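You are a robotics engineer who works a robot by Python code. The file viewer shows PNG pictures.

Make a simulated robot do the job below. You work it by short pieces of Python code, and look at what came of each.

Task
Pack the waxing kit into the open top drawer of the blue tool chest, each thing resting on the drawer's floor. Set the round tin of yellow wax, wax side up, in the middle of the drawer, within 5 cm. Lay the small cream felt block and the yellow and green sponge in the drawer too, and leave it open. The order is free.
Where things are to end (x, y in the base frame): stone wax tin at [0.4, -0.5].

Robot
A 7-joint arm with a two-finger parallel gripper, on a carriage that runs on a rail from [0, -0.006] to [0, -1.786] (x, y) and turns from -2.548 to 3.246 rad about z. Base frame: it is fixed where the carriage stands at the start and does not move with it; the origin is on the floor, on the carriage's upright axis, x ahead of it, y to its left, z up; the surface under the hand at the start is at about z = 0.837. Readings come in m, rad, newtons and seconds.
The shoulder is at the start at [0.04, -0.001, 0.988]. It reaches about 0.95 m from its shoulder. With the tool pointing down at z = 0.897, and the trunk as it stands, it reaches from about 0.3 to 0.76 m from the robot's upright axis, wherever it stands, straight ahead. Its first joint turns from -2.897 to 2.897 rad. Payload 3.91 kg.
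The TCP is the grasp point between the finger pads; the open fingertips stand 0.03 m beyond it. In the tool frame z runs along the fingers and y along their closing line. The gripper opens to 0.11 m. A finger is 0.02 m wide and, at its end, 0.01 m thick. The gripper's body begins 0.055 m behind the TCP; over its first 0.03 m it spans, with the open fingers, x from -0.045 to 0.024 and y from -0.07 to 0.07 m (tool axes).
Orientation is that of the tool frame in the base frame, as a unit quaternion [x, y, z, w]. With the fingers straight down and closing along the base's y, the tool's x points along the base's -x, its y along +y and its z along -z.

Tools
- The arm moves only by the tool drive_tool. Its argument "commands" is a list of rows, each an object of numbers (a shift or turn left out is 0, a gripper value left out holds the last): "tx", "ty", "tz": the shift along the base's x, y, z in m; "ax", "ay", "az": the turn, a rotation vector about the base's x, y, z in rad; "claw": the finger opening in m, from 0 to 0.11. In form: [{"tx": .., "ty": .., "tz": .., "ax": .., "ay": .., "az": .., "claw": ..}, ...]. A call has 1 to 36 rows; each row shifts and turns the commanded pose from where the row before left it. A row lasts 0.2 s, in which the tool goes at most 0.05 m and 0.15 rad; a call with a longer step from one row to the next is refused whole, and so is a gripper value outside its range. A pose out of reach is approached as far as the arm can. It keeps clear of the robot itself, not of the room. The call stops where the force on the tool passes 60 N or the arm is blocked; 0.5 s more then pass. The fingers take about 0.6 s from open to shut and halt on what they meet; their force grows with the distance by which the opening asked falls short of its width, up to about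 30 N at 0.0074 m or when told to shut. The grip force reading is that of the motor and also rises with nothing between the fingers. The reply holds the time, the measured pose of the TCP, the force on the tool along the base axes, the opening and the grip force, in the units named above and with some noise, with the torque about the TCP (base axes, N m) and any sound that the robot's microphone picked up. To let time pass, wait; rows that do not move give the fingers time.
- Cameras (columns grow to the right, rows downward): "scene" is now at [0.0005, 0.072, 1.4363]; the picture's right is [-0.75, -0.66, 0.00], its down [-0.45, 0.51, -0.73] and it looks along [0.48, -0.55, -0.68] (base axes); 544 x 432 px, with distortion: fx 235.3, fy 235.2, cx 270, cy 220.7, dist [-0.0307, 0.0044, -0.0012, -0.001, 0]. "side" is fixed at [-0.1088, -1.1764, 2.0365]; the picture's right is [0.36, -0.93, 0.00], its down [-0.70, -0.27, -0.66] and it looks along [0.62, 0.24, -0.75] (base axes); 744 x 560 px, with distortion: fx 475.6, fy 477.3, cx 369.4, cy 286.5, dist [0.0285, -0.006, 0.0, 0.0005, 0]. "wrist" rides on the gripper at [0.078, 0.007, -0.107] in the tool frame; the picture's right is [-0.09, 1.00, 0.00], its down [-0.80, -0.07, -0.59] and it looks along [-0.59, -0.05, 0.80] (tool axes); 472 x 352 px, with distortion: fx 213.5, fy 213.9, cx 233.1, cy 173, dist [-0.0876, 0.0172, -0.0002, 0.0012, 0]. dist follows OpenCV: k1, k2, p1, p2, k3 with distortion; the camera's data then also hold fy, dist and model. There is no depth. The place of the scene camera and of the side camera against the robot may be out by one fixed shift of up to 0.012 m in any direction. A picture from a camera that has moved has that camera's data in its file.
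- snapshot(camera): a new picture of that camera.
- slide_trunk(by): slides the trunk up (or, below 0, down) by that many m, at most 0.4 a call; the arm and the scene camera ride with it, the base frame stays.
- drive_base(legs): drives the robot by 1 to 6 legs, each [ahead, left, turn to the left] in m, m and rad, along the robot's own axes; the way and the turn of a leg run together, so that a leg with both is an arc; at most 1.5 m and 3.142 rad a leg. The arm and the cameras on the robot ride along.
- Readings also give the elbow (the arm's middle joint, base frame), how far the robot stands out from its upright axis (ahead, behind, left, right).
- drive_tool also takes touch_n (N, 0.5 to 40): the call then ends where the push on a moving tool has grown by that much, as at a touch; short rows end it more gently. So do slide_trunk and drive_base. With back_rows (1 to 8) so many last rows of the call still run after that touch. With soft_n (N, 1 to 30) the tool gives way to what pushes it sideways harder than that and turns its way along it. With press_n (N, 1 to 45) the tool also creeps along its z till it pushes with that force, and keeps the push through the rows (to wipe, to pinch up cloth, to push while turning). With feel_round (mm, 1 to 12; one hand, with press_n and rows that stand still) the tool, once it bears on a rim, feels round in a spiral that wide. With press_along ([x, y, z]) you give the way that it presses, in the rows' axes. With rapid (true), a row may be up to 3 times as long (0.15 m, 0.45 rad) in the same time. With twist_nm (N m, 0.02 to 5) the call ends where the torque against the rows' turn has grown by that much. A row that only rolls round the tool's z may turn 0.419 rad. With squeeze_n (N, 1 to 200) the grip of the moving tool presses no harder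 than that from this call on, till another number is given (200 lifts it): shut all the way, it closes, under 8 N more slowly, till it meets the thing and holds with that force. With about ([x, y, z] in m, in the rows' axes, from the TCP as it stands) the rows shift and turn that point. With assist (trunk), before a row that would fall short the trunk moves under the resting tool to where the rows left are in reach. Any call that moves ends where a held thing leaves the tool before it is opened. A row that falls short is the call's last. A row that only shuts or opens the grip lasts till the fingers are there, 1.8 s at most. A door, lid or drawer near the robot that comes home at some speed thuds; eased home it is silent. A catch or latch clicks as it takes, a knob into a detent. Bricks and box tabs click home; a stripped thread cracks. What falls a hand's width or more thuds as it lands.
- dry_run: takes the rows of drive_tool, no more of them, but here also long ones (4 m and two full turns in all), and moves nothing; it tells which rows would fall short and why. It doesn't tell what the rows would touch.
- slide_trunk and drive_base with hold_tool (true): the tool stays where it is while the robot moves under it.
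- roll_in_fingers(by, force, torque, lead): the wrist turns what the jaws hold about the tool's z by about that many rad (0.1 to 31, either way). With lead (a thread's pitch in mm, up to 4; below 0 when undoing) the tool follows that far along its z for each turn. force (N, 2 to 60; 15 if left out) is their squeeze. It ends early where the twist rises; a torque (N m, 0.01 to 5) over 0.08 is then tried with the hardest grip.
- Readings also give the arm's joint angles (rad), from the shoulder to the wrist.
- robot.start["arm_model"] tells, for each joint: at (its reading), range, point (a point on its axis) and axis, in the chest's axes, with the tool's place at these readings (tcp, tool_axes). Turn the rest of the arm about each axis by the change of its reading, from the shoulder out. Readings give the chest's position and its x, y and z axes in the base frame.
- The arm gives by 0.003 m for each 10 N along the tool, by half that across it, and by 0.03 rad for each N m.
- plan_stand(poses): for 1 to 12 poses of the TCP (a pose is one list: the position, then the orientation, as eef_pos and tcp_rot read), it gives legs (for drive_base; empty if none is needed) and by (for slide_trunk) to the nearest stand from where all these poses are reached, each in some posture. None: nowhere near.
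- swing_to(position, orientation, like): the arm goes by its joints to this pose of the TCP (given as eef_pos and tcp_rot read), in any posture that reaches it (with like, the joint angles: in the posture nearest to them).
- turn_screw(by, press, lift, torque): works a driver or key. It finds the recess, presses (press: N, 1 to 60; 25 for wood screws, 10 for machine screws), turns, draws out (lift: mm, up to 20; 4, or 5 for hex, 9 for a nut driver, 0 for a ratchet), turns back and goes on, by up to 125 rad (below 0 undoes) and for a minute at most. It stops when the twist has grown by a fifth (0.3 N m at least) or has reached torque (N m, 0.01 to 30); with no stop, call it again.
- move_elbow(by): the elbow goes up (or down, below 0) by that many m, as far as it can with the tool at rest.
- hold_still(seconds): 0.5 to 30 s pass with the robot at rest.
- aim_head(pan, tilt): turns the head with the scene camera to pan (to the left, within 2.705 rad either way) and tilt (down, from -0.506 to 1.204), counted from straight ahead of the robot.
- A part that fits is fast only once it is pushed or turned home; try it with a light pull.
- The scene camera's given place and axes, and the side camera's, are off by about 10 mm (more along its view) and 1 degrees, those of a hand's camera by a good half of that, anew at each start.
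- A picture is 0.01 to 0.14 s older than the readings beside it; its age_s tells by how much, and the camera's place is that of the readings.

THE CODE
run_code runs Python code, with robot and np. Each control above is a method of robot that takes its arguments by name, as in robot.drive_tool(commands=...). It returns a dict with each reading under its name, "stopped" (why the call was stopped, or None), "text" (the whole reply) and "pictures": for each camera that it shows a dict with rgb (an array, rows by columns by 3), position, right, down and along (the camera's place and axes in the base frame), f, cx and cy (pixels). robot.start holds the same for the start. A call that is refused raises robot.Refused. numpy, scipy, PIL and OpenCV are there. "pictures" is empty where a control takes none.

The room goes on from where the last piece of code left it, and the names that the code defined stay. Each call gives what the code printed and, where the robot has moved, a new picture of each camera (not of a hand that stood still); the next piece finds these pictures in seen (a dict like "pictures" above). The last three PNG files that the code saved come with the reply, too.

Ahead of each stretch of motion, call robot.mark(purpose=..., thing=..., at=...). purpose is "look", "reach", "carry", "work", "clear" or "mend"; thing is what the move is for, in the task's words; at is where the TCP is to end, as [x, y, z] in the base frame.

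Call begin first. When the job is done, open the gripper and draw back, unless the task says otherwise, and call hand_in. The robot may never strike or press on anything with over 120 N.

Request:
begin()

```text
The code runs in /workdir/runs/start0.
clock: 0.0
eef_pos: [0.3939, -0.2451, 1.2384]
tcp_rot: [0.001, 1.0, 0.0, 0.001]
ft_force: [-0.6, 0.2, -0.1]
wrist_torque: [0.01, 0.01, 0.0]
width: 0.1098
finger_force: 0.0
joint angles: [0.681, 0.106, 0.087, 1.342, -0.009, 1.693, -0.595]
elbow: [0.104, -0.0476, 1.3631]
trunk travel left (down, up): [-0.433, 0.157]
robot x, y, heading: [-0.0011, 0.0005, -0.0]
stands out: [0.448, 0.209, 0.226, 1.994]
chest position: [-0.0002, -0.0004, 0.9882]
chest axes: [[1.0, 0.0, 0.0], [0.0, 1.0, 0.0], [0.0, 0.0, 1.0]]
head pan, tilt: [-0.845, 0.752]
at 0 s; pictures: scene, wrist, side
```

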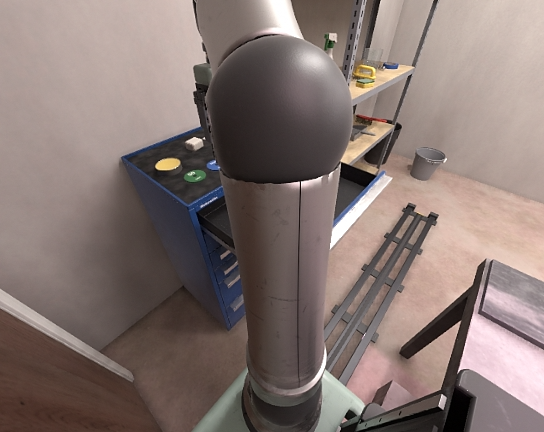

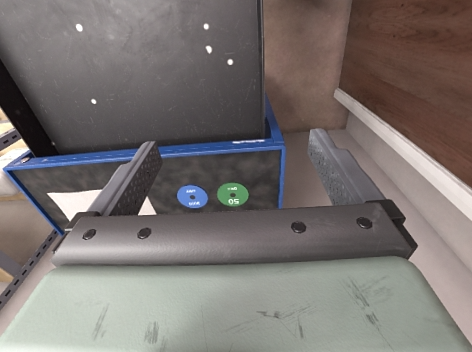

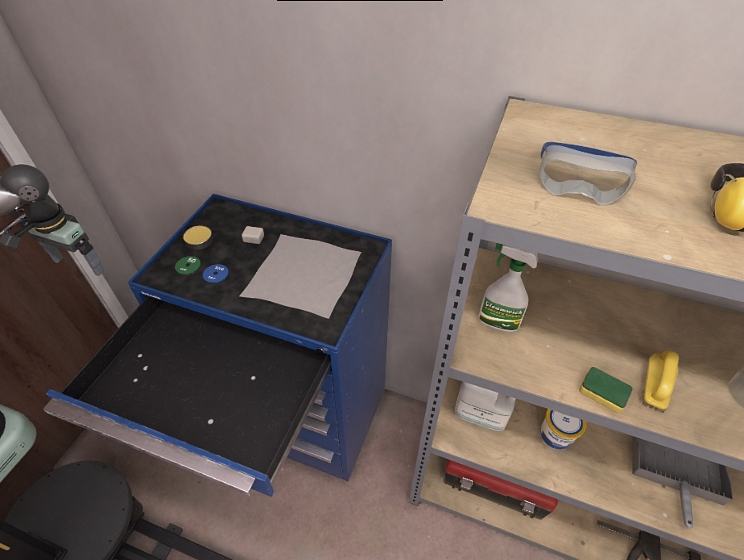

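```python
import numpy as np, cv2
from PIL import Image
S=robot.start
for k,v in S.items():
    if k!='pictures': print(k, v)
for c,p in S['pictures'].items():
    print(c,{k:v for k,v in p.items() if k!='rgb'})
def crop(p,box,s,name):
    im=Image.fromarray(p['rgb']).crop(box); im=im.resize((im.width*s,im.height*s),Image.BICUBIC); im.save(name)
P=S['pictures']
crop(P['side'],(30,170,410,510),3,'a.png')
crop(P['side'],(420,200,744,500),3,'b.png')
crop(P['scene'],(100,0,440,260),3,'c.png')
```

```text
stopped None
text clock: 0.0
eef_pos: [0.3939, -0.2451, 1.2384]
tcp_rot: [0.001, 1.0, 0.0, 0.001]
ft_force: [-0.6, 0.2, -0.1]
wrist_torque: [0.01, 0.01, 0.0]
width: 0.1098
finger_force: 0.0
joint angles: [0.681, 0.106, 0.087, 1.342, -0.009, 1.693, -0.595]
elbow: [0.104, -0.0476, 1.3631]
trunk travel left (down, up): [-0.433, 0.157]
robot x, y, heading: [-0.0011, 0.0005, -0.0]
stands out: [0.448, 0.209, 0.226, 1.994]
chest position: [-0.0002, -0.0004, 0.9882]
chest axes: [[1.0, 0.0, 0.0], [0.0, 1.0, 0.0], [0.0, 0.0, 1.0]]
head pan, tilt: [-0.845, 0.752]
clock 0.0
eef_pos [0.3939, -0.2451, 1.2384]
tcp_rot [0.001, 1.0, 0.0, 0.001]
ft_force [-0.6, 0.2, -0.1]
wrist_torque [0.01, 0.01, 0.0]
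width 0.1098
finger_force 0.0
joint angles [0.681, 0.106, 0.087, 1.342, -0.009, 1.693, -0.595]
elbow [0.104, -0.0476, 1.3631]
trunk travel left (down, up) [-0.433, 0.157]
robot x, y, heading [-0.0011, 0.0005, -0.0]
stands out [0.448, 0.209, 0.226, 1.994]
chest position [-0.0002, -0.0004, 0.9882]
chest axes [[1.0, 0.0, 0.0], [0.0, 1.0, 0.0], [0.0, 0.0, 1.0]]
head pan, tilt [-0.845, 0.752]
arm_model {'at': [0.6805, 0.10594, 0.08674, 1.34216, -0.00925, 1.69367, -0.59533], 'range': [[-2.86234, 2.86234], [-1.46608, 2.05949], [-2.56563, 2.56563], [0.03491, 2.56563], [-2.86234, 2.86234], [-2.00713, 2.00713], [-3.00197, 3.00197]], 'point': [[0.04, 0.0, -0.16], [0.04, 0.0, 0.0], [0.0494, -0.0076, 0.1134], [0.1024, -0.0463, 0.3739], [0.193, -0.1081, 0.4255], [0.3942, -0.2443, 0.4556], [0.3942, -0.2443, 0.3856]], 'axis': [[0.0, 0.0, -1.0], [0.6291, 0.7773, 0.0], [0.0822, -0.0665, 0.9944], [0.5598, 0.8286, 0.0092], [0.8217, -0.5565, 0.1227], [0.5608, 0.828, 0.0], [0.0001, 0.0, -1.0]], 'slides': [False, False, False, False, False, False, False], 'tcp': [0.3942, -0.2443, 0.2506], 'tool_axes': [[-1.0, 0.0, -0.0001], [0.0, 1.0, 0.0], [0.0001, 0.0, -1.0]]}
scene {'position': array([5.0000e-04, 7.2000e-02, 1.4363e+00]), 'right': array([-0.7483, -0.6634,  0.    ]), 'down': array([-0.4534,  0.5114, -0.73  ]), 'along': array([ 0.4843, -0.5463, -0.6834]), 'f': 235.3, 'cx': 270.0, 'cy': 220.7, 'fy': 235.2, 'dist': array([-0.0307,  0.0044, -0.0012, -0.001 ,  0.    ]), 'model': 'radial', 'age_s': 0.043}
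wrist {'position': array([ 0.3159, -0.238 ,  1.3438]), 'right': array([0.0887, 0.996 , 0.0012]), 'down': array([ 0.8008, -0.0721,  0.5945]), 'along': array([ 0.5922, -0.0517, -0.8041]), 'f': 213.5, 'cx': 233.1, 'cy': 173.0, 'fy': 213.9, 'dist': array([-0.0876,  0.0172, -0.0002,  0.0012,  0.    ]), 'model': 'radial', 'age_s': 0.047}
side {'position': array([-0.1088, -1.1764,  2.0365]), 'right': array([ 0.356 , -0.9345,  0.    ]), 'down': array([-0.6981, -0.266 , -0.6648]), 'along': array([ 0.6212,  0.2367, -0.7471]), 'f': 475.6, 'cx': 369.4, 'cy': 286.5, 'fy': 477.3, 'dist': array([ 0.0285, -0.006 ,  0.    ,  0.0005,  0.    ]), 'model': 'radial', 'age_s': 0.02}
at 0 s; pictures: a.png, b.png, c.png
```

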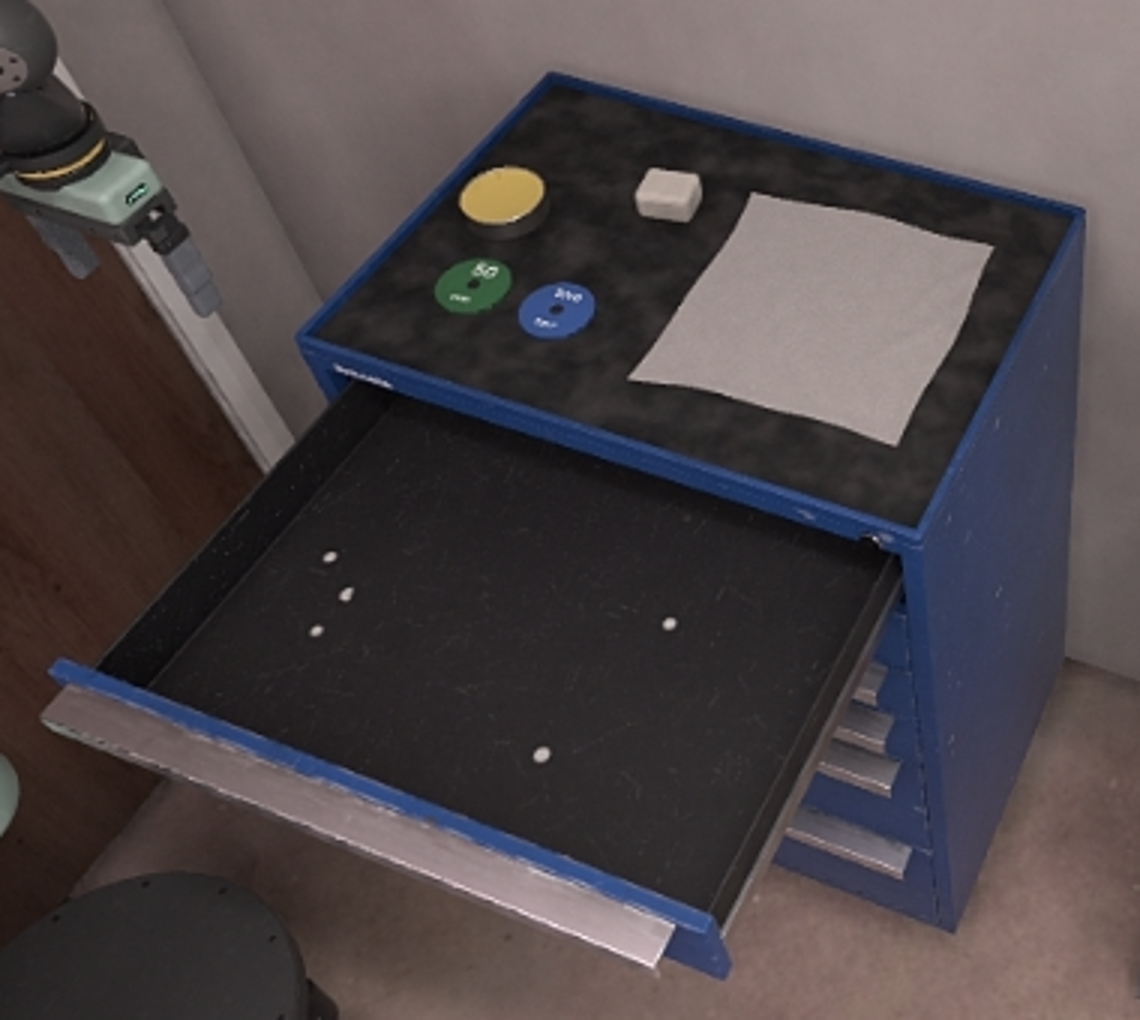

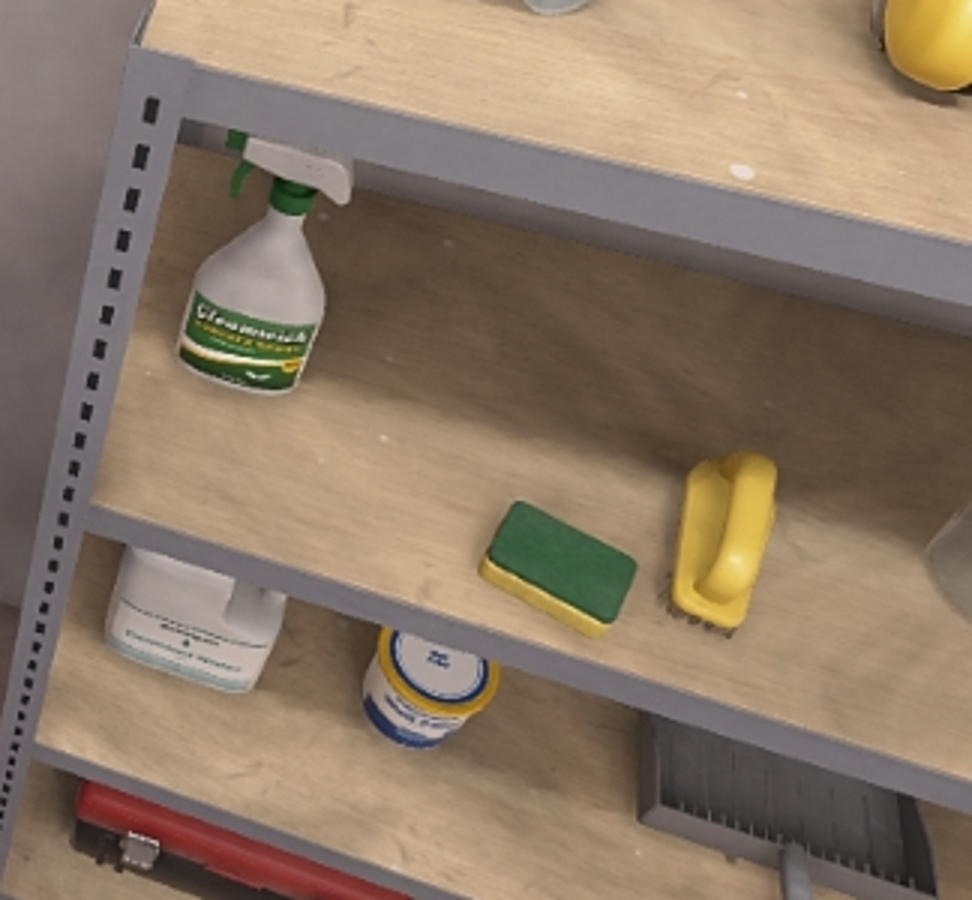

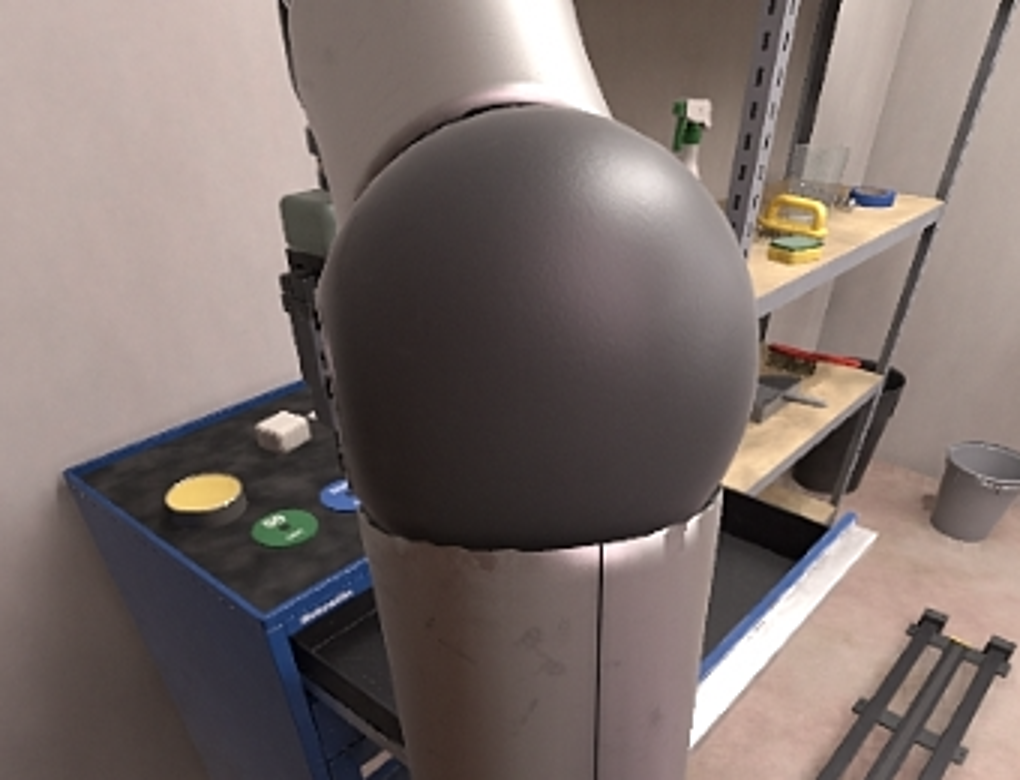

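```python
def K(p): return np.array([[p['f'],0,p['cx']],[0,p.get('fy',p['f']),p['cy']],[0,0,1.]])
def Rm(p): return np.array([p['right'],p['down'],p['along']],float)
def ray(p,uv):
    n=cv2.undistortPointsIter(np.array([[uv]],float),K(p),np.array(p['dist'],float),None,None,(3,100,1e-9))[0,0]
    d=Rm(p).T@np.array([n[0],n[1],1]); return np.array(p['position'],float),d/np.linalg.norm(d)
def onz(p,uv,z):
    o,d=ray(p,uv); return o+d*(z-o[2])/d[2]
def proj(p,X):
    X=np.atleast_2d(np.array(X,float)); c=(X-np.array(p['position']))@Rm(p).T
    return cv2.projectPoints(c,np.zeros(3),np.zeros(3),K(p),np.array(p['dist'],float))[0][:,0]
def tri(*obs):
    A=np.zeros((3,3));b=np.zeros(3);rs=[]
    for p,uv in obs:
        o,d=ray(p,uv);M=np.eye(3)-np.outer(d,d);A+=M;b+=M@o;rs.append((o,M))
    X=np.linalg.solve(A,b); return X.round(4),[round(float(np.linalg.norm(M@(X-o))),4) for o,M in rs]
np.set_printoptions(precision=4,suppress=True)
def A_(x,y): return (30+(x+.5)/3-.5,170+(y+.5)/3-.5)
def B_(x,y): return (420+(x+.5)/3-.5,200+(y+.5)/3-.5)
def C_(x,y): return (100+(x+.5)/3-.5,(y+.5)/3-.5)
sd,sc,wr=P['side'],P['scene'],P['wrist']
print('tin',tri((sd,A_(502,195)),(sc,C_(204,492))))
print('block',tri((sd,A_(668,186)),(sc,C_(283,422))))
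print('green',tri((sd,A_(473,285)),(sc,C_(285,527))),tri((sd,A_(473,285)),(sc,C_(285,527)),(wr,(233,195))))
print('blue',tri((sd,A_(557,310)),(wr,(192.5,197))))
print('corner FL',tri((sd,A_(299,337)),(sc,C_(268,620))),tri((sd,A_(299,337)),(wr,(284,141))))
print('corner BL',tri((sd,A_(551,72)),(sc,C_(66,472))))
print('sponge',tri((sd,B_(562,560)),(sc,C_(796,243))))
print('drawer front R',tri((sd,A_(712,920)),(sc,C_(851,514))))
for a,b in [((330,556),(230.5,62)),((346,595),(209,49.5)),((317,631),(206,26)),((670,624),(93.5,101.5)),((542,754),(79.5,27.5))]:
    print('spot',tri((sd,A_(*a)),(wr,b)))
crop(wr,(0,0,472,352),2,'a.png')
```

```text
tin (array([ 0.7668, -0.249 ,  1.0075]), [0.0081, 0.0081])
block (array([ 0.8354, -0.4132,  1.0172]), [0.0093, 0.0093])
green (array([ 0.6577, -0.2832,  0.9878]), [0.0085, 0.0085]) (array([ 0.6548, -0.2766,  0.9837]), [0.0082, 0.0135, 0.0127])
blue (array([ 0.667 , -0.3691,  0.9581]), [0.0022, 0.0022])
corner FL (array([ 0.5314, -0.1712,  0.9897]), [0.0051, 0.0051]) (array([ 0.5337, -0.1534,  0.9633]), [0.0069, 0.0069])
corner BL (array([ 0.9783, -0.1681,  0.9942]), [0.0062, 0.0062])
sponge (array([ 0.605 , -1.4751,  1.0951]), [0.0161, 0.0161])
drawer front R (array([ 0.1892, -0.8191,  0.9528]), [0.0093, 0.0093])
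spot (array([ 0.3922, -0.2502,  0.8322]), [0.0006, 0.0006])
spot (array([ 0.3623, -0.2933,  0.8308]), [0.0003, 0.0003])
spot (array([ 0.3189, -0.2935,  0.831 ]), [0.0005, 0.0005])
spot (array([ 0.4456, -0.6023,  0.8254]), [0.0016, 0.0016])
spot (array([ 0.2881, -0.5625,  0.826 ]), [0.0011, 0.0011])
at 0 s; pictures: a.png
```

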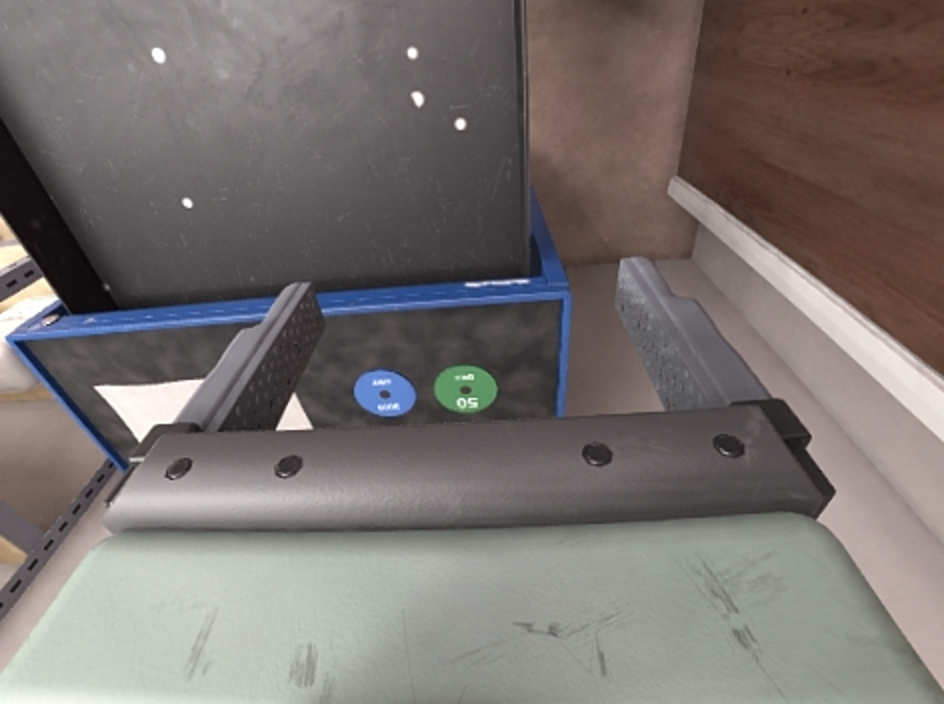

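```python
def snap(cam,n=4):
    ps=[robot.snapshot(camera=cam)['pictures'][cam] for _ in range(n)]
    p=dict(ps[-1]); p['rgb']=np.mean([q['rgb'].astype(float) for q in ps],0).round().astype(np.uint8)
    for k in ['position','right','down','along']: p[k]=np.mean([q[k] for q in ps],0)
    return p
sd0,sc0,wr0=snap('side'),snap('scene'),snap('wrist')
from PIL import ImageDraw
def zoom(p,box,s,name,pts=None,gamma=1.0,step=10):
    a=p['rgb'].astype(float)/255; a=(a**gamma*255).astype(np.uint8)
    im=Image.fromarray(a).crop(box); im=im.resize((im.width*s,im.height*s),Image.BICUBIC)
    d=ImageDraw.Draw(im)
    for u in range((box[0]//step+1)*step,box[2],step):
        x=(u-box[0]+.5)*s; d.line([x,0,x,6],fill='cyan'); d.text((x-8,8),str(u),fill='cyan')
    for v in range((box[1]//step+1)*step,box[3],step):
        y=(v-box[1]+.5)*s; d.line([0,y,6,y],fill='cyan'); d.text((8,y-5),str(v),fill='cyan')
    if pts is not None:
        for u,v in pts:
            x=(u-box[0]+.5)*s;y=(v-box[1]+.5)*s; d.ellipse([x-2,y-2,x+2,y+2],fill='red')
    im.save(name)
tcp=np.array(S['eef_pos'])
tips=[tcp+np.array([dx,dy,-0.03]) for dx in(-.01,.01) for dy in(-.055,-.065,.055,.065)]
zoom(sd0,(0,150,160,310),6,'a.png',proj(sd0,tips+[[0.394,-0.2447,1.4438]]),0.8)
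zoom(sd0,(0,370,200,560),5,'b.png',None,0.6)
zoom(wr0,(100,100,400,260),4,'c.png',proj(wr0,tips),0.8,20)
print(wr0['position'],sc0['position'])
```

```text
[ 0.3159 -0.238   1.3438] [0.0005 0.072  1.4363]
at 0 s; pictures: a.png, b.png, c.png
```

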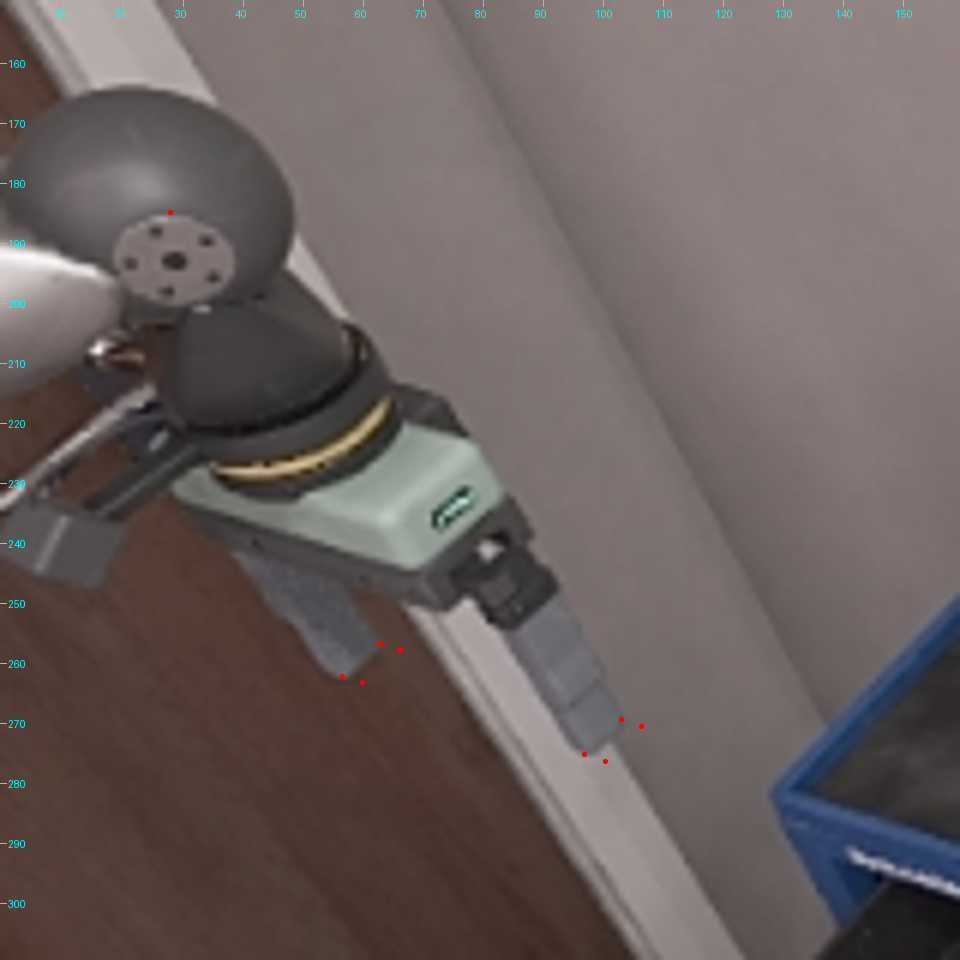

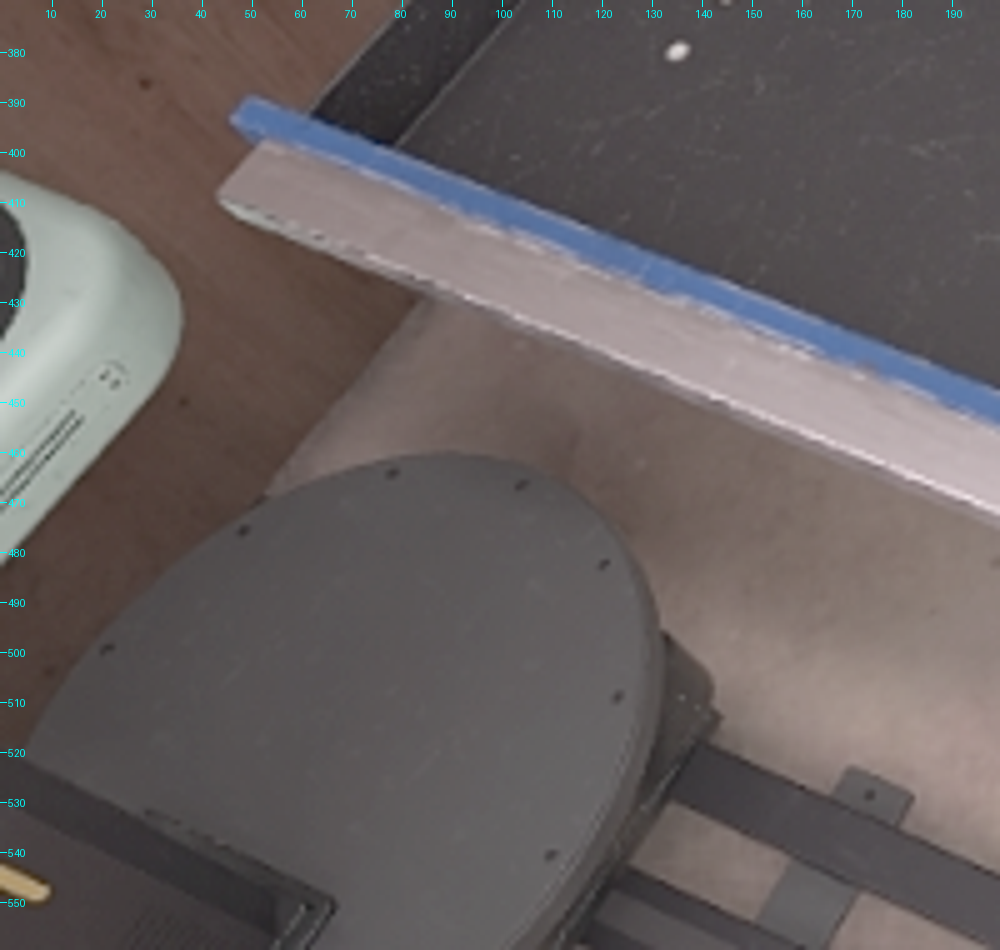

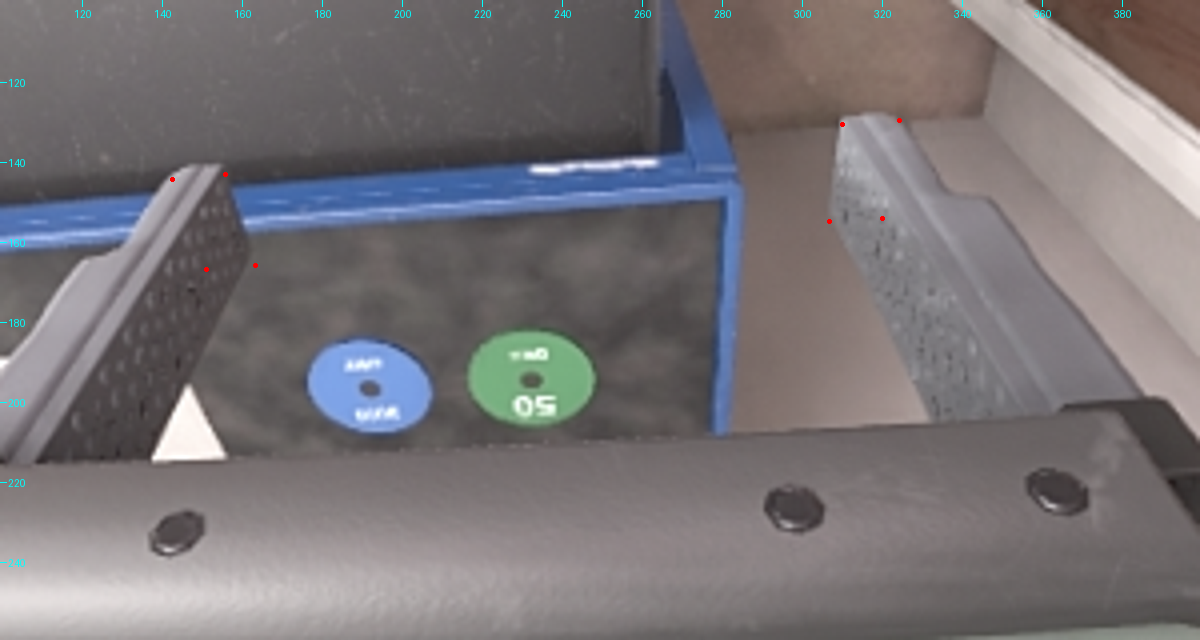

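```python
zoom(sd0,(120,185,300,315),6,'a.png',None,0.7)
zoom(sc0,(112,115,242,225),8,'b.png',None,0.7)
zoom(sd0,(220,220,410,510),4,'c.png',None,0.6)
```

```text
at 0 s; pictures: a.png, b.png, c.png
```

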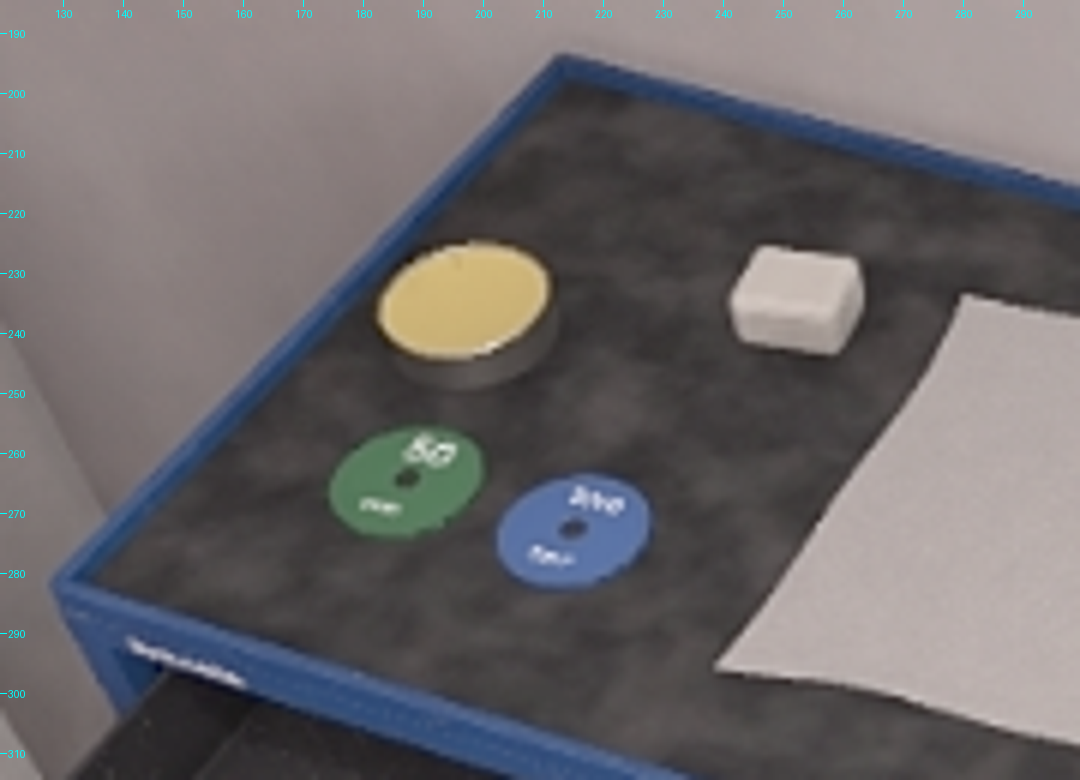

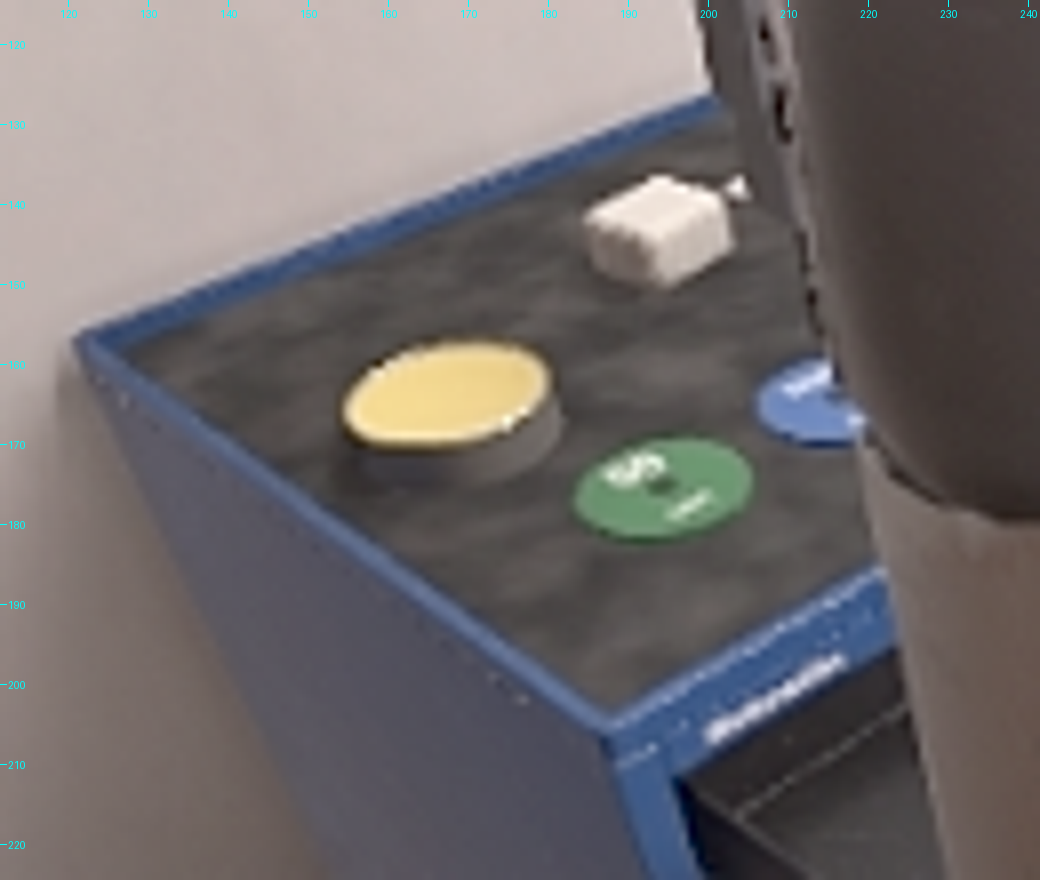

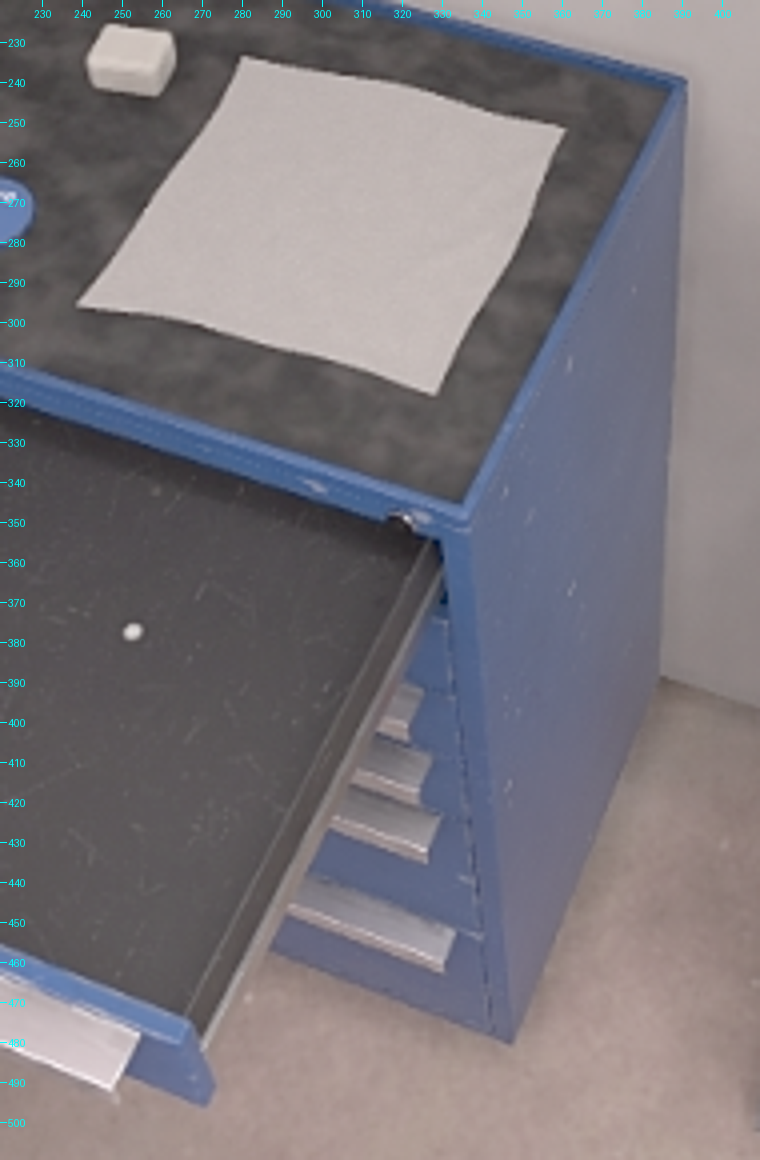

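```python
zoom(sd0,(565,335,705,440),8,'a.png',None,0.9)
zoom(sc0,(315,20,435,140),8,'b.png',None,0.9)
zoom(wr0,(0,110,160,240),6,'c.png',None,0.7)
```

```text
at 0 s; pictures: a.png, b.png, c.png
```

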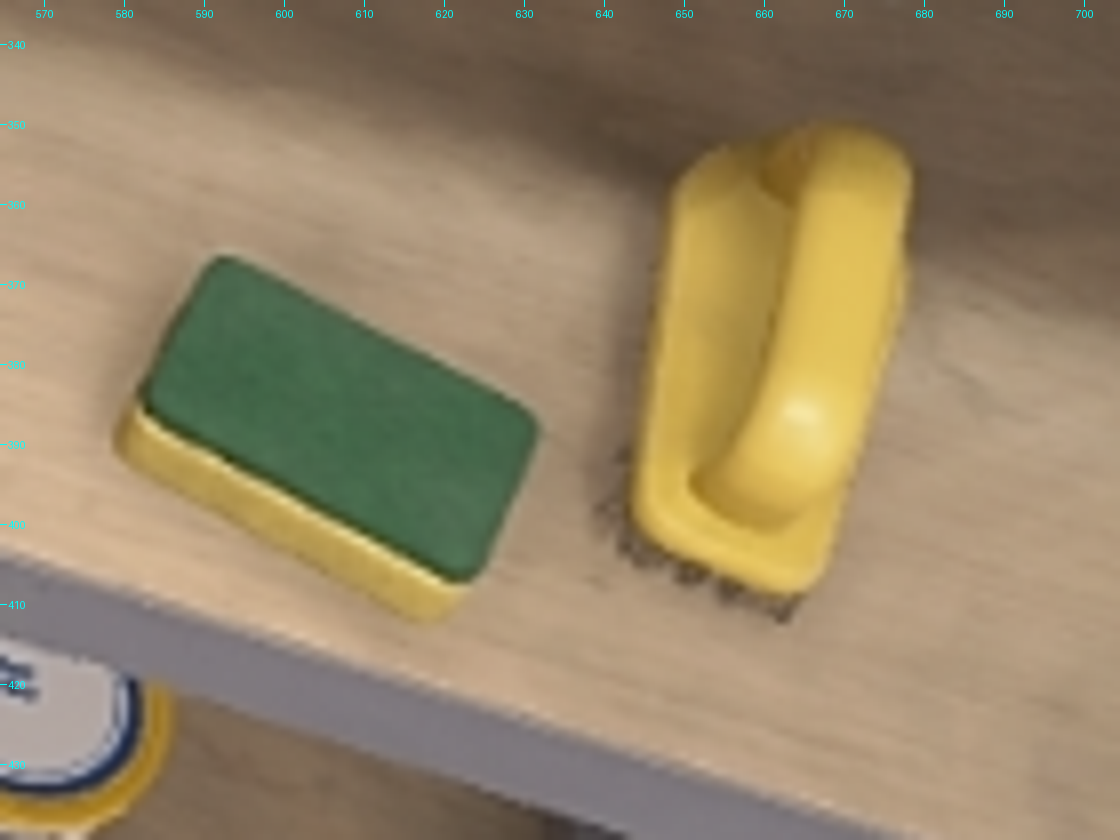

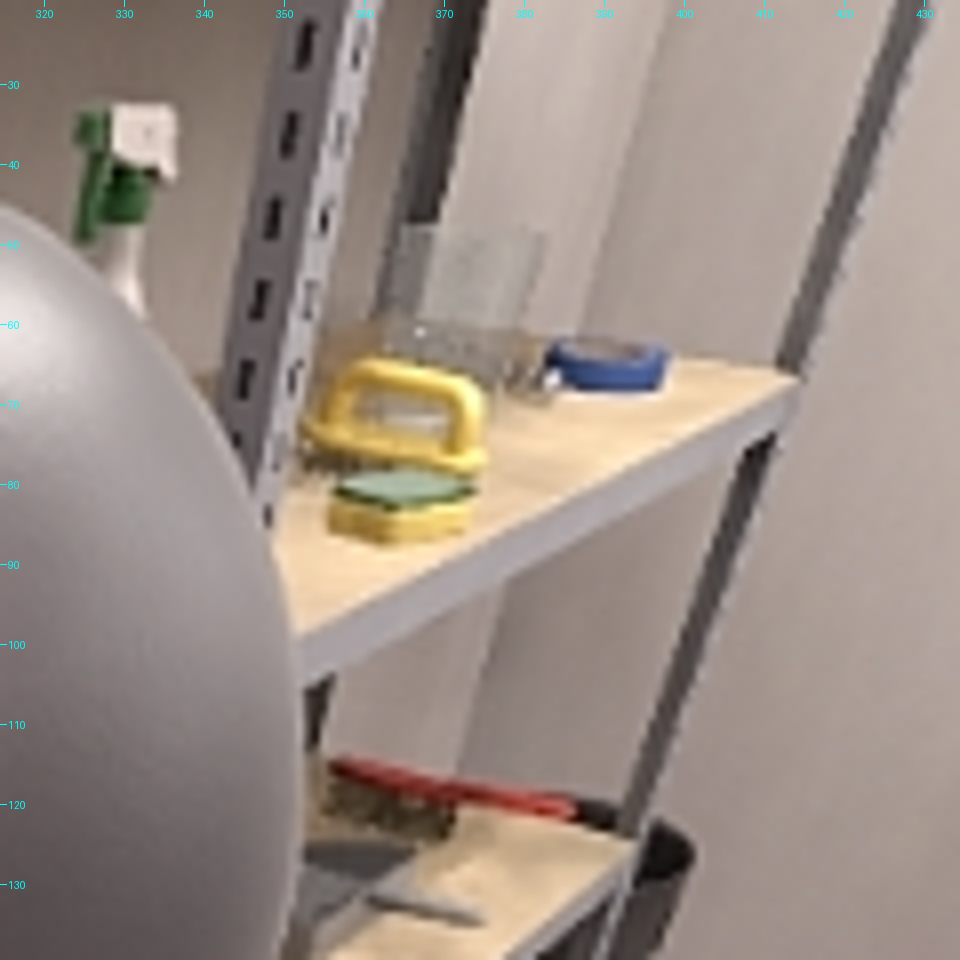

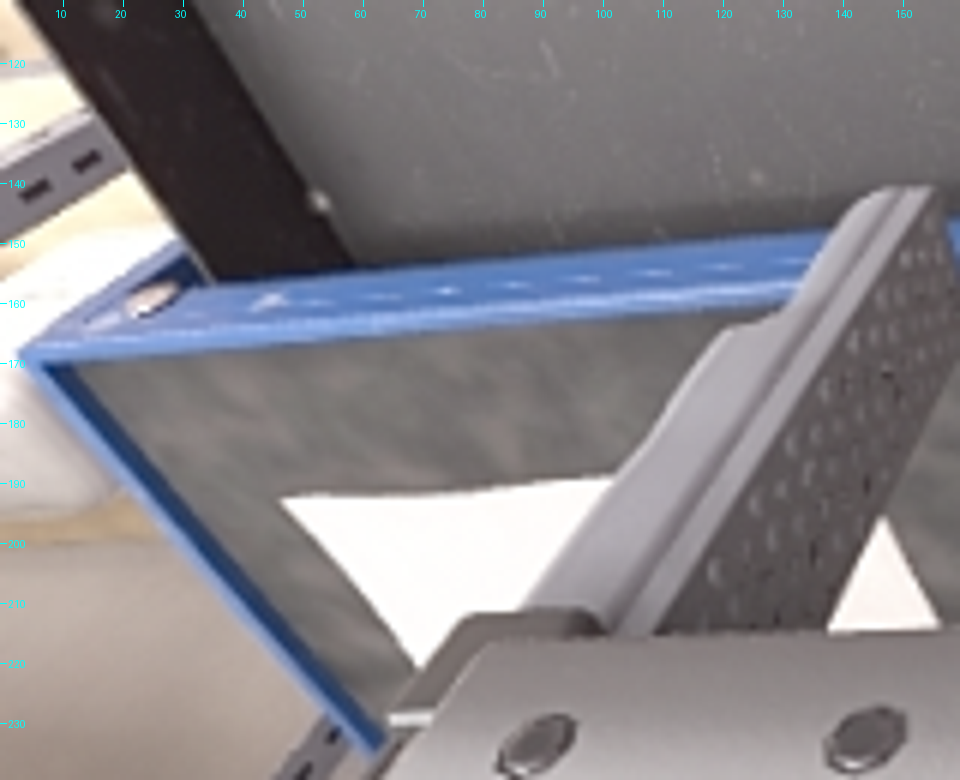

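```python
from scipy.spatial.transform import Rotation as Rot
from scipy.optimize import least_squares
def Z(box,s): return lambda x,y:(box[0]+x/s-.5,box[1]+y/s-.5)
def corr(p,c):
    R=Rm(p); U,_,Vt=np.linalg.svd(R); R=U@Vt
    q=dict(p); q['position']=np.array(p['position'])+R.T@c[:3]
    R2=Rot.from_rotvec(c[3:]).as_matrix().T@R
    q['right'],q['down'],q['along']=R2; return q
def blob(p,uv,r=5):
    u,v=int(round(uv[0])),int(round(uv[1])); g=p['rgb'][v-r:v+r+1,u-r:u+r+1].astype(float).mean(2)
    w=np.clip(g-(np.median(g)+.25*(g.max()-np.median(g))),0,None); yy,xx=np.mgrid[-r:r+1,-r:r+1]
    return (u+(w*xx).sum()/w.sum(),v+(w*yy).sum()/w.sum())
za,zc,zb,zw,zw2=Z((120,185),6),Z((220,220),4),Z((112,115),8),Z((100,100),4),Z((0,110),6)
zs,zs2=Z((565,335),8),Z((315,20),8)
OBS=[]
def ob(n,cam,p,uv,s=0.6): OBS.append((n,cam,p,np.array(uv,float),s))
for n,uv in dict(green=za(407,477),blue=za(573,528),tin=za(464,300),FL=za(50,585),BL=za(560,53),cFL=za(714,668),logo=za(186,663),FR=zc(468,517),BR=zc(688,78),cFR=zc(437,395),FRb=zc(514,1045),sponge=zs(342,415),collar=B_(291,197),dR=A_(712,920)).items(): ob(n,'side',sd0,uv)
for n,uv in dict(green=zb(663,487),tin=zb(447,393),FL=zb(608,738),BL=zb(73,338),logo=zb(776,698),blue=zb(838,397),sponge=zs2(405,485),collar=zs2(126,197),dR=C_(851,514)).items(): ob(n,'scene',sc0,uv)
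for n,uv in dict(green=zw(531,380),blue=zw(370,388),FL=zw(741,181),logo=zw(594,166),cFL=zw(188,385),FR=zw2(17,355),cFR=zw2(279,497)).items(): ob(n,'wrist',wr0,uv)
for i,(a,b) in enumerate([((330,556),(230.5,62)),((346,595),(209,49.5)),((317,631),(206,26)),((670,624),(93.5,101.5)),((542,754),(79.5,27.5))]):
    ob(f's{i}','side',sd0,blob(sd0,A_(*a)),.3); ob(f's{i}','wrist',wr0,blob(wr0,b,6),.3)
FIX=[]
for dy in(-.065,.055):
    X=tcp+np.array([0,dy,-.03]); FIX.append((X,'side',sd0,proj(sd0,X)[0]+[-3.3,-0.6],0.8))
for dy in(-.055,.055):
    X=tcp+np.array([0,dy,-.03]); FIX.append((X,'wrist',wr0,proj(wr0,X)[0]+[-0.8 if dy<0 else .2,-2.2],1.0))
def BA(extra=None,verbose=True):
    names=sorted({o[0] for o in OBS}); X0=[]
    for n in names:
        os_=[(o[2],o[3]) for o in OBS if o[0]==n]
        X0.append(tri(*os_)[0] if len(os_)>1 else onz(*os_[0],0.97 if n!='FRb' else 0))
    cams=['side','scene','wrist']
    def un(x): return {c:x[6*i:6*i+6] for i,c in enumerate(cams)},{n:x[18+3*i:21+3*i] for i,n in enumerate(names)}
    def f(x):
        C,X=un(x); r=[]; cache={}
        def cp(p,cam):
            if id(p) not in cache: cache[id(p)]=corr(p,C[cam])
            return cache[id(p)]
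        for n,cam,p,uv,s in OBS: r+=list((proj(cp(p,cam),X[n])[0]-uv)/s)
        for Xf,cam,p,uv,s in FIX: r+=list((proj(cp(p,cam),Xf)[0]-uv)/s)
        for c in cams:
            k=.55 if c=='wrist' else 1; r+=list(C[c][:3]/(k*np.array([.007,.007,.01])))+list(C[c][3:]/(k*.012))
        for i in range(5): r.append((X[f's{i}'][2]-.837)/.001)
        for n in['BL','FR','BR']: r.append((X[n][2]-X['FL'][2])/.001)
        r.append((X['green'][2]-X['blue'][2])/.0005)
        r+=list((X['FRb'][:2]-X['FR'][:2])/.002); r+=list((X['BR']-X['BL']-X['FR']+X['FL'])[:2]/.001)
        r.append(np.dot(X['BL']-X['FL'],X['FR']-X['FL'])/.001)
        if extra: r+=extra(X)
        return np.array(r)
    s=least_squares(f,np.r_[np.zeros(18),np.ravel(X0)],loss='soft_l1',x_scale=.01)
    C,X=un(s.x)
    if verbose:
        cov=np.linalg.inv(s.jac.T@s.jac); sdv=un(np.sqrt(np.diag(cov)))[1]
        print('cost',s.cost); [print(c,C[c]) for c in C]; [print(n,X[n],sdv[n]) for n in X]
        r=f(s.x)
        print([(o[0],o[1],(r[2*i:2*i+2]*o[4]).round(1)) for i,o in enumerate(OBS) if np.abs(r[2*i:2*i+2]).max()>1.8])
    return C,X
CAL,X=BA()
```

```text
cost 28.262633575713817
side [-0.0071 -0.0025  0.0189 -0.0036  0.0018  0.0011]
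scene [ 0.0007  0.0032  0.0047 -0.0304 -0.0034  0.0042]
wrist [ 0.0028  0.0009  0.0003 -0.005  -0.0149 -0.0081]
BL [ 0.9905 -0.1559  0.9667] [0.004  0.0042 0.0022]
BR [ 0.9935 -0.8286  0.9667] [0.0052 0.006  0.0022]
FL [ 0.5362 -0.1575  0.9667] [0.002  0.0024 0.002 ]
FR [ 0.5392 -0.8302  0.9666] [0.0039 0.0047 0.0019]
FRb [ 0.539  -0.8298 -0.0035] [0.0045 0.005  0.015 ]
blue [ 0.6645 -0.3736  0.9627] [0.0026 0.003  0.0021]
cFL [ 0.6362 -0.4768  0.9793] [0.0031 0.0032 0.0036]
cFR [ 0.6277 -0.7679  0.9604] [0.0037 0.0046 0.0026]
collar [ 0.7322 -1.2114  1.2377] [0.0069 0.0065 0.0056]
dR [ 0.1913 -0.8066  0.924 ] [0.0043 0.0042 0.0049]
green [ 0.665  -0.2745  0.9627] [0.0025 0.0028 0.0021]
logo [ 0.5344 -0.2298  0.9418] [0.0022 0.0022 0.0025]
s0 [ 0.3929 -0.2575  0.837 ] [0.002  0.002  0.0009]
s1 [ 0.3634 -0.2998  0.837 ] [0.002  0.002  0.0009]
s2 [ 0.3212 -0.2993  0.8369] [0.0021 0.0019 0.0009]
s3 [ 0.4438 -0.6051  0.8369] [0.003  0.0034 0.0009]
s4 [ 0.2888 -0.5664  0.8367] [0.0031 0.003  0.0008]
sponge [ 0.618  -1.4786  1.0469] [0.0081 0.0079 0.0079]
tin [ 0.7749 -0.24    0.9817] [0.0033 0.0036 0.003 ]
[('cFL', 'side', array([  0.1, -11.2]))]
at 0 s; pictures: none, as the robot has not moved
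```

```python
OBS=[o for o in OBS if o[0]!='cFL']
CAL,X=BA(lambda X:[(X['FRb'][2])/.01,(X['cFR'][2]-X['green'][2])/.003])
sdc,scc,wrc=corr(sd0,CAL['side']),corr(sc0,CAL['scene']),corr(wr0,CAL['wrist'])
zt=X['tin'][2]
print('tin rim',[np.linalg.norm((onz(sdc,za(*q),zt)-X['tin'])[:2]).round(4) for q in[(377,312),(552,288),(480,241),(445,359)]])
print('tin rim scene',[np.linalg.norm((onz(scc,zb(*q),zt)-X['tin'])[:2]).round(4) for q in[(342,410),(551,378),(470,341),(420,447)]])
for z in(.955,.96,.965): print('tin bottom',z,np.linalg.norm((onz(sdc,za(470,389),z)-X['tin'])[:2]))
print('block top',tri((sdc,za(797,282)),(scc,zb(655,205))))
for q in[(731,305),(760,245),(860,254),(836,320)]: print('blk',onz(sdc,za(*q),.99))
for q in[(739,345),(838,356),(864,305)]: print('blk bottom',onz(sdc,za(*q),.96))
zs_=X['sponge'][2]
for q in[(133,397),(218,247),(548,417),(470,587)]: print('sponge',onz(sdc,zs(*q),zs_))
for z in(zs_-.025,zs_-.03,zs_-.035): print(z,onz(sdc,zs(108,458),z),onz(sdc,zs(438,634),z),'edge',onz(sdc,zs(0,553),z),onz(sdc,zs(905,838),z),onz(sdc,B_(90,503),z))
for z in(1.4,1.45,1.5): print('upper',onz(sdc,B_(195,66),z),onz(sdc,B_(970,243),z),'lower edge',onz(sdc,B_(970,303),z-.04))
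print('brush handle',tri((sdc,zs(800,420)),(scc,zs2(462,388))),tri((sdc,zs(850,170)),(scc,zs2(352,372))))
print('drawer',[onz(sdc,A_(*q),X['dR'][2]) for q in[(62,658),(712,915),(42,715),(655,965)]])
for z in(.75,.8,.83): print('green body',z,onz(sdc,(15,409),z),onz(sdc,(35,432),z),onz(scc,(243,371),z),onz(scc,(205,415),z),onz(scc,(345,385),z))
```

```text
cost 9.871624083501263
side [-0.0071 -0.0021  0.0201 -0.0032  0.0015  0.0009]
scene [ 0.0005  0.003   0.0052 -0.0306 -0.0037  0.0042]
wrist [ 0.0028  0.0008  0.0001 -0.0059 -0.0145 -0.0083]
BL [ 0.9902 -0.1557  0.9668] [0.0039 0.0042 0.0021]
BR [ 0.9933 -0.8282  0.9668] [0.0052 0.0058 0.0021]
FL [ 0.5363 -0.1574  0.9668] [0.002  0.0023 0.0019]
FR [ 0.5394 -0.8299  0.9668] [0.0039 0.0045 0.0019]
FRb [ 0.5391 -0.8295 -0.0008] [0.0045 0.0049 0.0083]
blue [ 0.665  -0.3734  0.9625] [0.0025 0.003  0.002 ]
cFR [ 0.6277 -0.7674  0.9612] [0.0037 0.0045 0.0023]
collar [ 0.7324 -1.2107  1.2373] [0.0069 0.0063 0.0056]
dR [ 0.1918 -0.8063  0.9238] [0.0042 0.0042 0.0049]
green [ 0.6655 -0.2744  0.9625] [0.0024 0.0028 0.002 ]
logo [ 0.5347 -0.2296  0.9417] [0.0021 0.0022 0.0025]
s0 [ 0.3931 -0.2574  0.837 ] [0.0018 0.0019 0.0009]
s1 [ 0.3637 -0.2998  0.837 ] [0.0019 0.0019 0.0009]
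s2 [ 0.3215 -0.2993  0.8369] [0.0019 0.0019 0.0009]
s3 [ 0.4441 -0.605   0.8369] [0.0029 0.0033 0.0008]
s4 [ 0.2891 -0.5663  0.8368] [0.0029 0.0029 0.0008]
sponge [ 0.6184 -1.4777  1.0465] [0.008  0.0076 0.0078]
tin [ 0.7749 -0.2398  0.9817] [0.0033 0.0035 0.0029]
[]
tin rim [np.float64(0.0449), np.float64(0.0459), np.float64(0.0471), np.float64(0.0461)]
tin rim scene [np.float64(0.0457), np.float64(0.0455), np.float64(0.0466), np.float64(0.0438)]
tin bottom 0.955 0.04148263405553836
tin bottom 0.96 0.046987389528903495
tin bottom 0.965 0.052548579712794724
block top (array([ 0.8447, -0.404 ,  0.9886]), [0.0002, 0.0002])
blk [ 0.8147 -0.3817  0.99  ]
blk [ 0.8621 -0.3715  0.99  ]
blk [ 0.875  -0.4257  0.99  ]
blk [ 0.8244 -0.4395  0.99  ]
blk bottom [ 0.8151 -0.3795  0.96  ]
blk bottom [ 0.8265 -0.4336  0.96  ]
blk bottom [ 0.8672 -0.4268  0.96  ]
sponge [ 0.6031 -1.4218  1.0465]
sponge [ 0.6643 -1.4413  1.0465]
sponge [ 0.6388 -1.5322  1.0465]
sponge [ 0.5747 -1.5128  1.0465]
1.0214877766010653 [ 0.5975 -1.4232  1.0215] [ 0.5734 -1.5137  1.0215] edge [ 0.555  -1.3969  1.0215] [ 0.5558 -1.6318  1.0215] [ 0.5548 -1.1272  1.0215]
1.0164877766010652 [ 0.601  -1.4245  1.0165] [ 0.5768 -1.5154  1.0165] edge [ 0.5582 -1.3981  1.0165] [ 0.559  -1.6342  1.0165] [ 0.558  -1.1271  1.0165]
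1.0114877766010653 [ 0.6045 -1.4258  1.0115] [ 0.5801 -1.5172  1.0115] edge [ 0.5615 -1.3992  1.0115] [ 0.5623 -1.6365  1.0115] [ 0.5613 -1.1269  1.0115]
upper [ 0.6584 -1.1225  1.4   ] [ 0.6609 -1.5724  1.4   ] lower edge [ 0.656  -1.5927  1.36  ]
upper [ 0.5978 -1.1259  1.45  ] [ 0.6    -1.5397  1.45  ] lower edge [ 0.5991 -1.5603  1.41  ]
upper [ 0.5371 -1.1292  1.5   ] [ 0.5392 -1.5069  1.5   ] lower edge [ 0.5423 -1.528   1.46  ]
brush handle (array([ 0.6308, -1.5787,  1.0913]), [0.0018, 0.0018]) (array([ 0.7287, -1.5971,  1.0853]), [0.0022, 0.0022])
drawer [array([ 0.1937, -0.1788,  0.9238]), array([ 0.1954, -0.8044,  0.9238]), array([ 0.1468, -0.2042,  0.9238]), array([ 0.1486, -0.7827,  0.9238])]
green body 0.75 [0.1549 0.0213 0.75  ] [ 0.1211 -0.0866  0.75  ] [0.1522 0.0079 0.75  ] [0.1529 0.1269 0.75  ] [-0.0562 -0.1347  0.75  ]
green body 0.8 [ 0.1449 -0.0252  0.8   ] [ 0.1126 -0.129   0.8   ] [0.1411 0.0125 0.8   ] [0.1417 0.1227 0.8   ] [-0.052  -0.1197  0.8   ]
green body 0.83 [ 0.139  -0.0532  0.83  ] [ 0.1074 -0.1544  0.83  ] [0.1345 0.0152 0.83  ] [0.135  0.1202 0.83  ] [-0.0494 -0.1106  0.83  ]
at 0 s; pictures: none, as the robot has not moved
```

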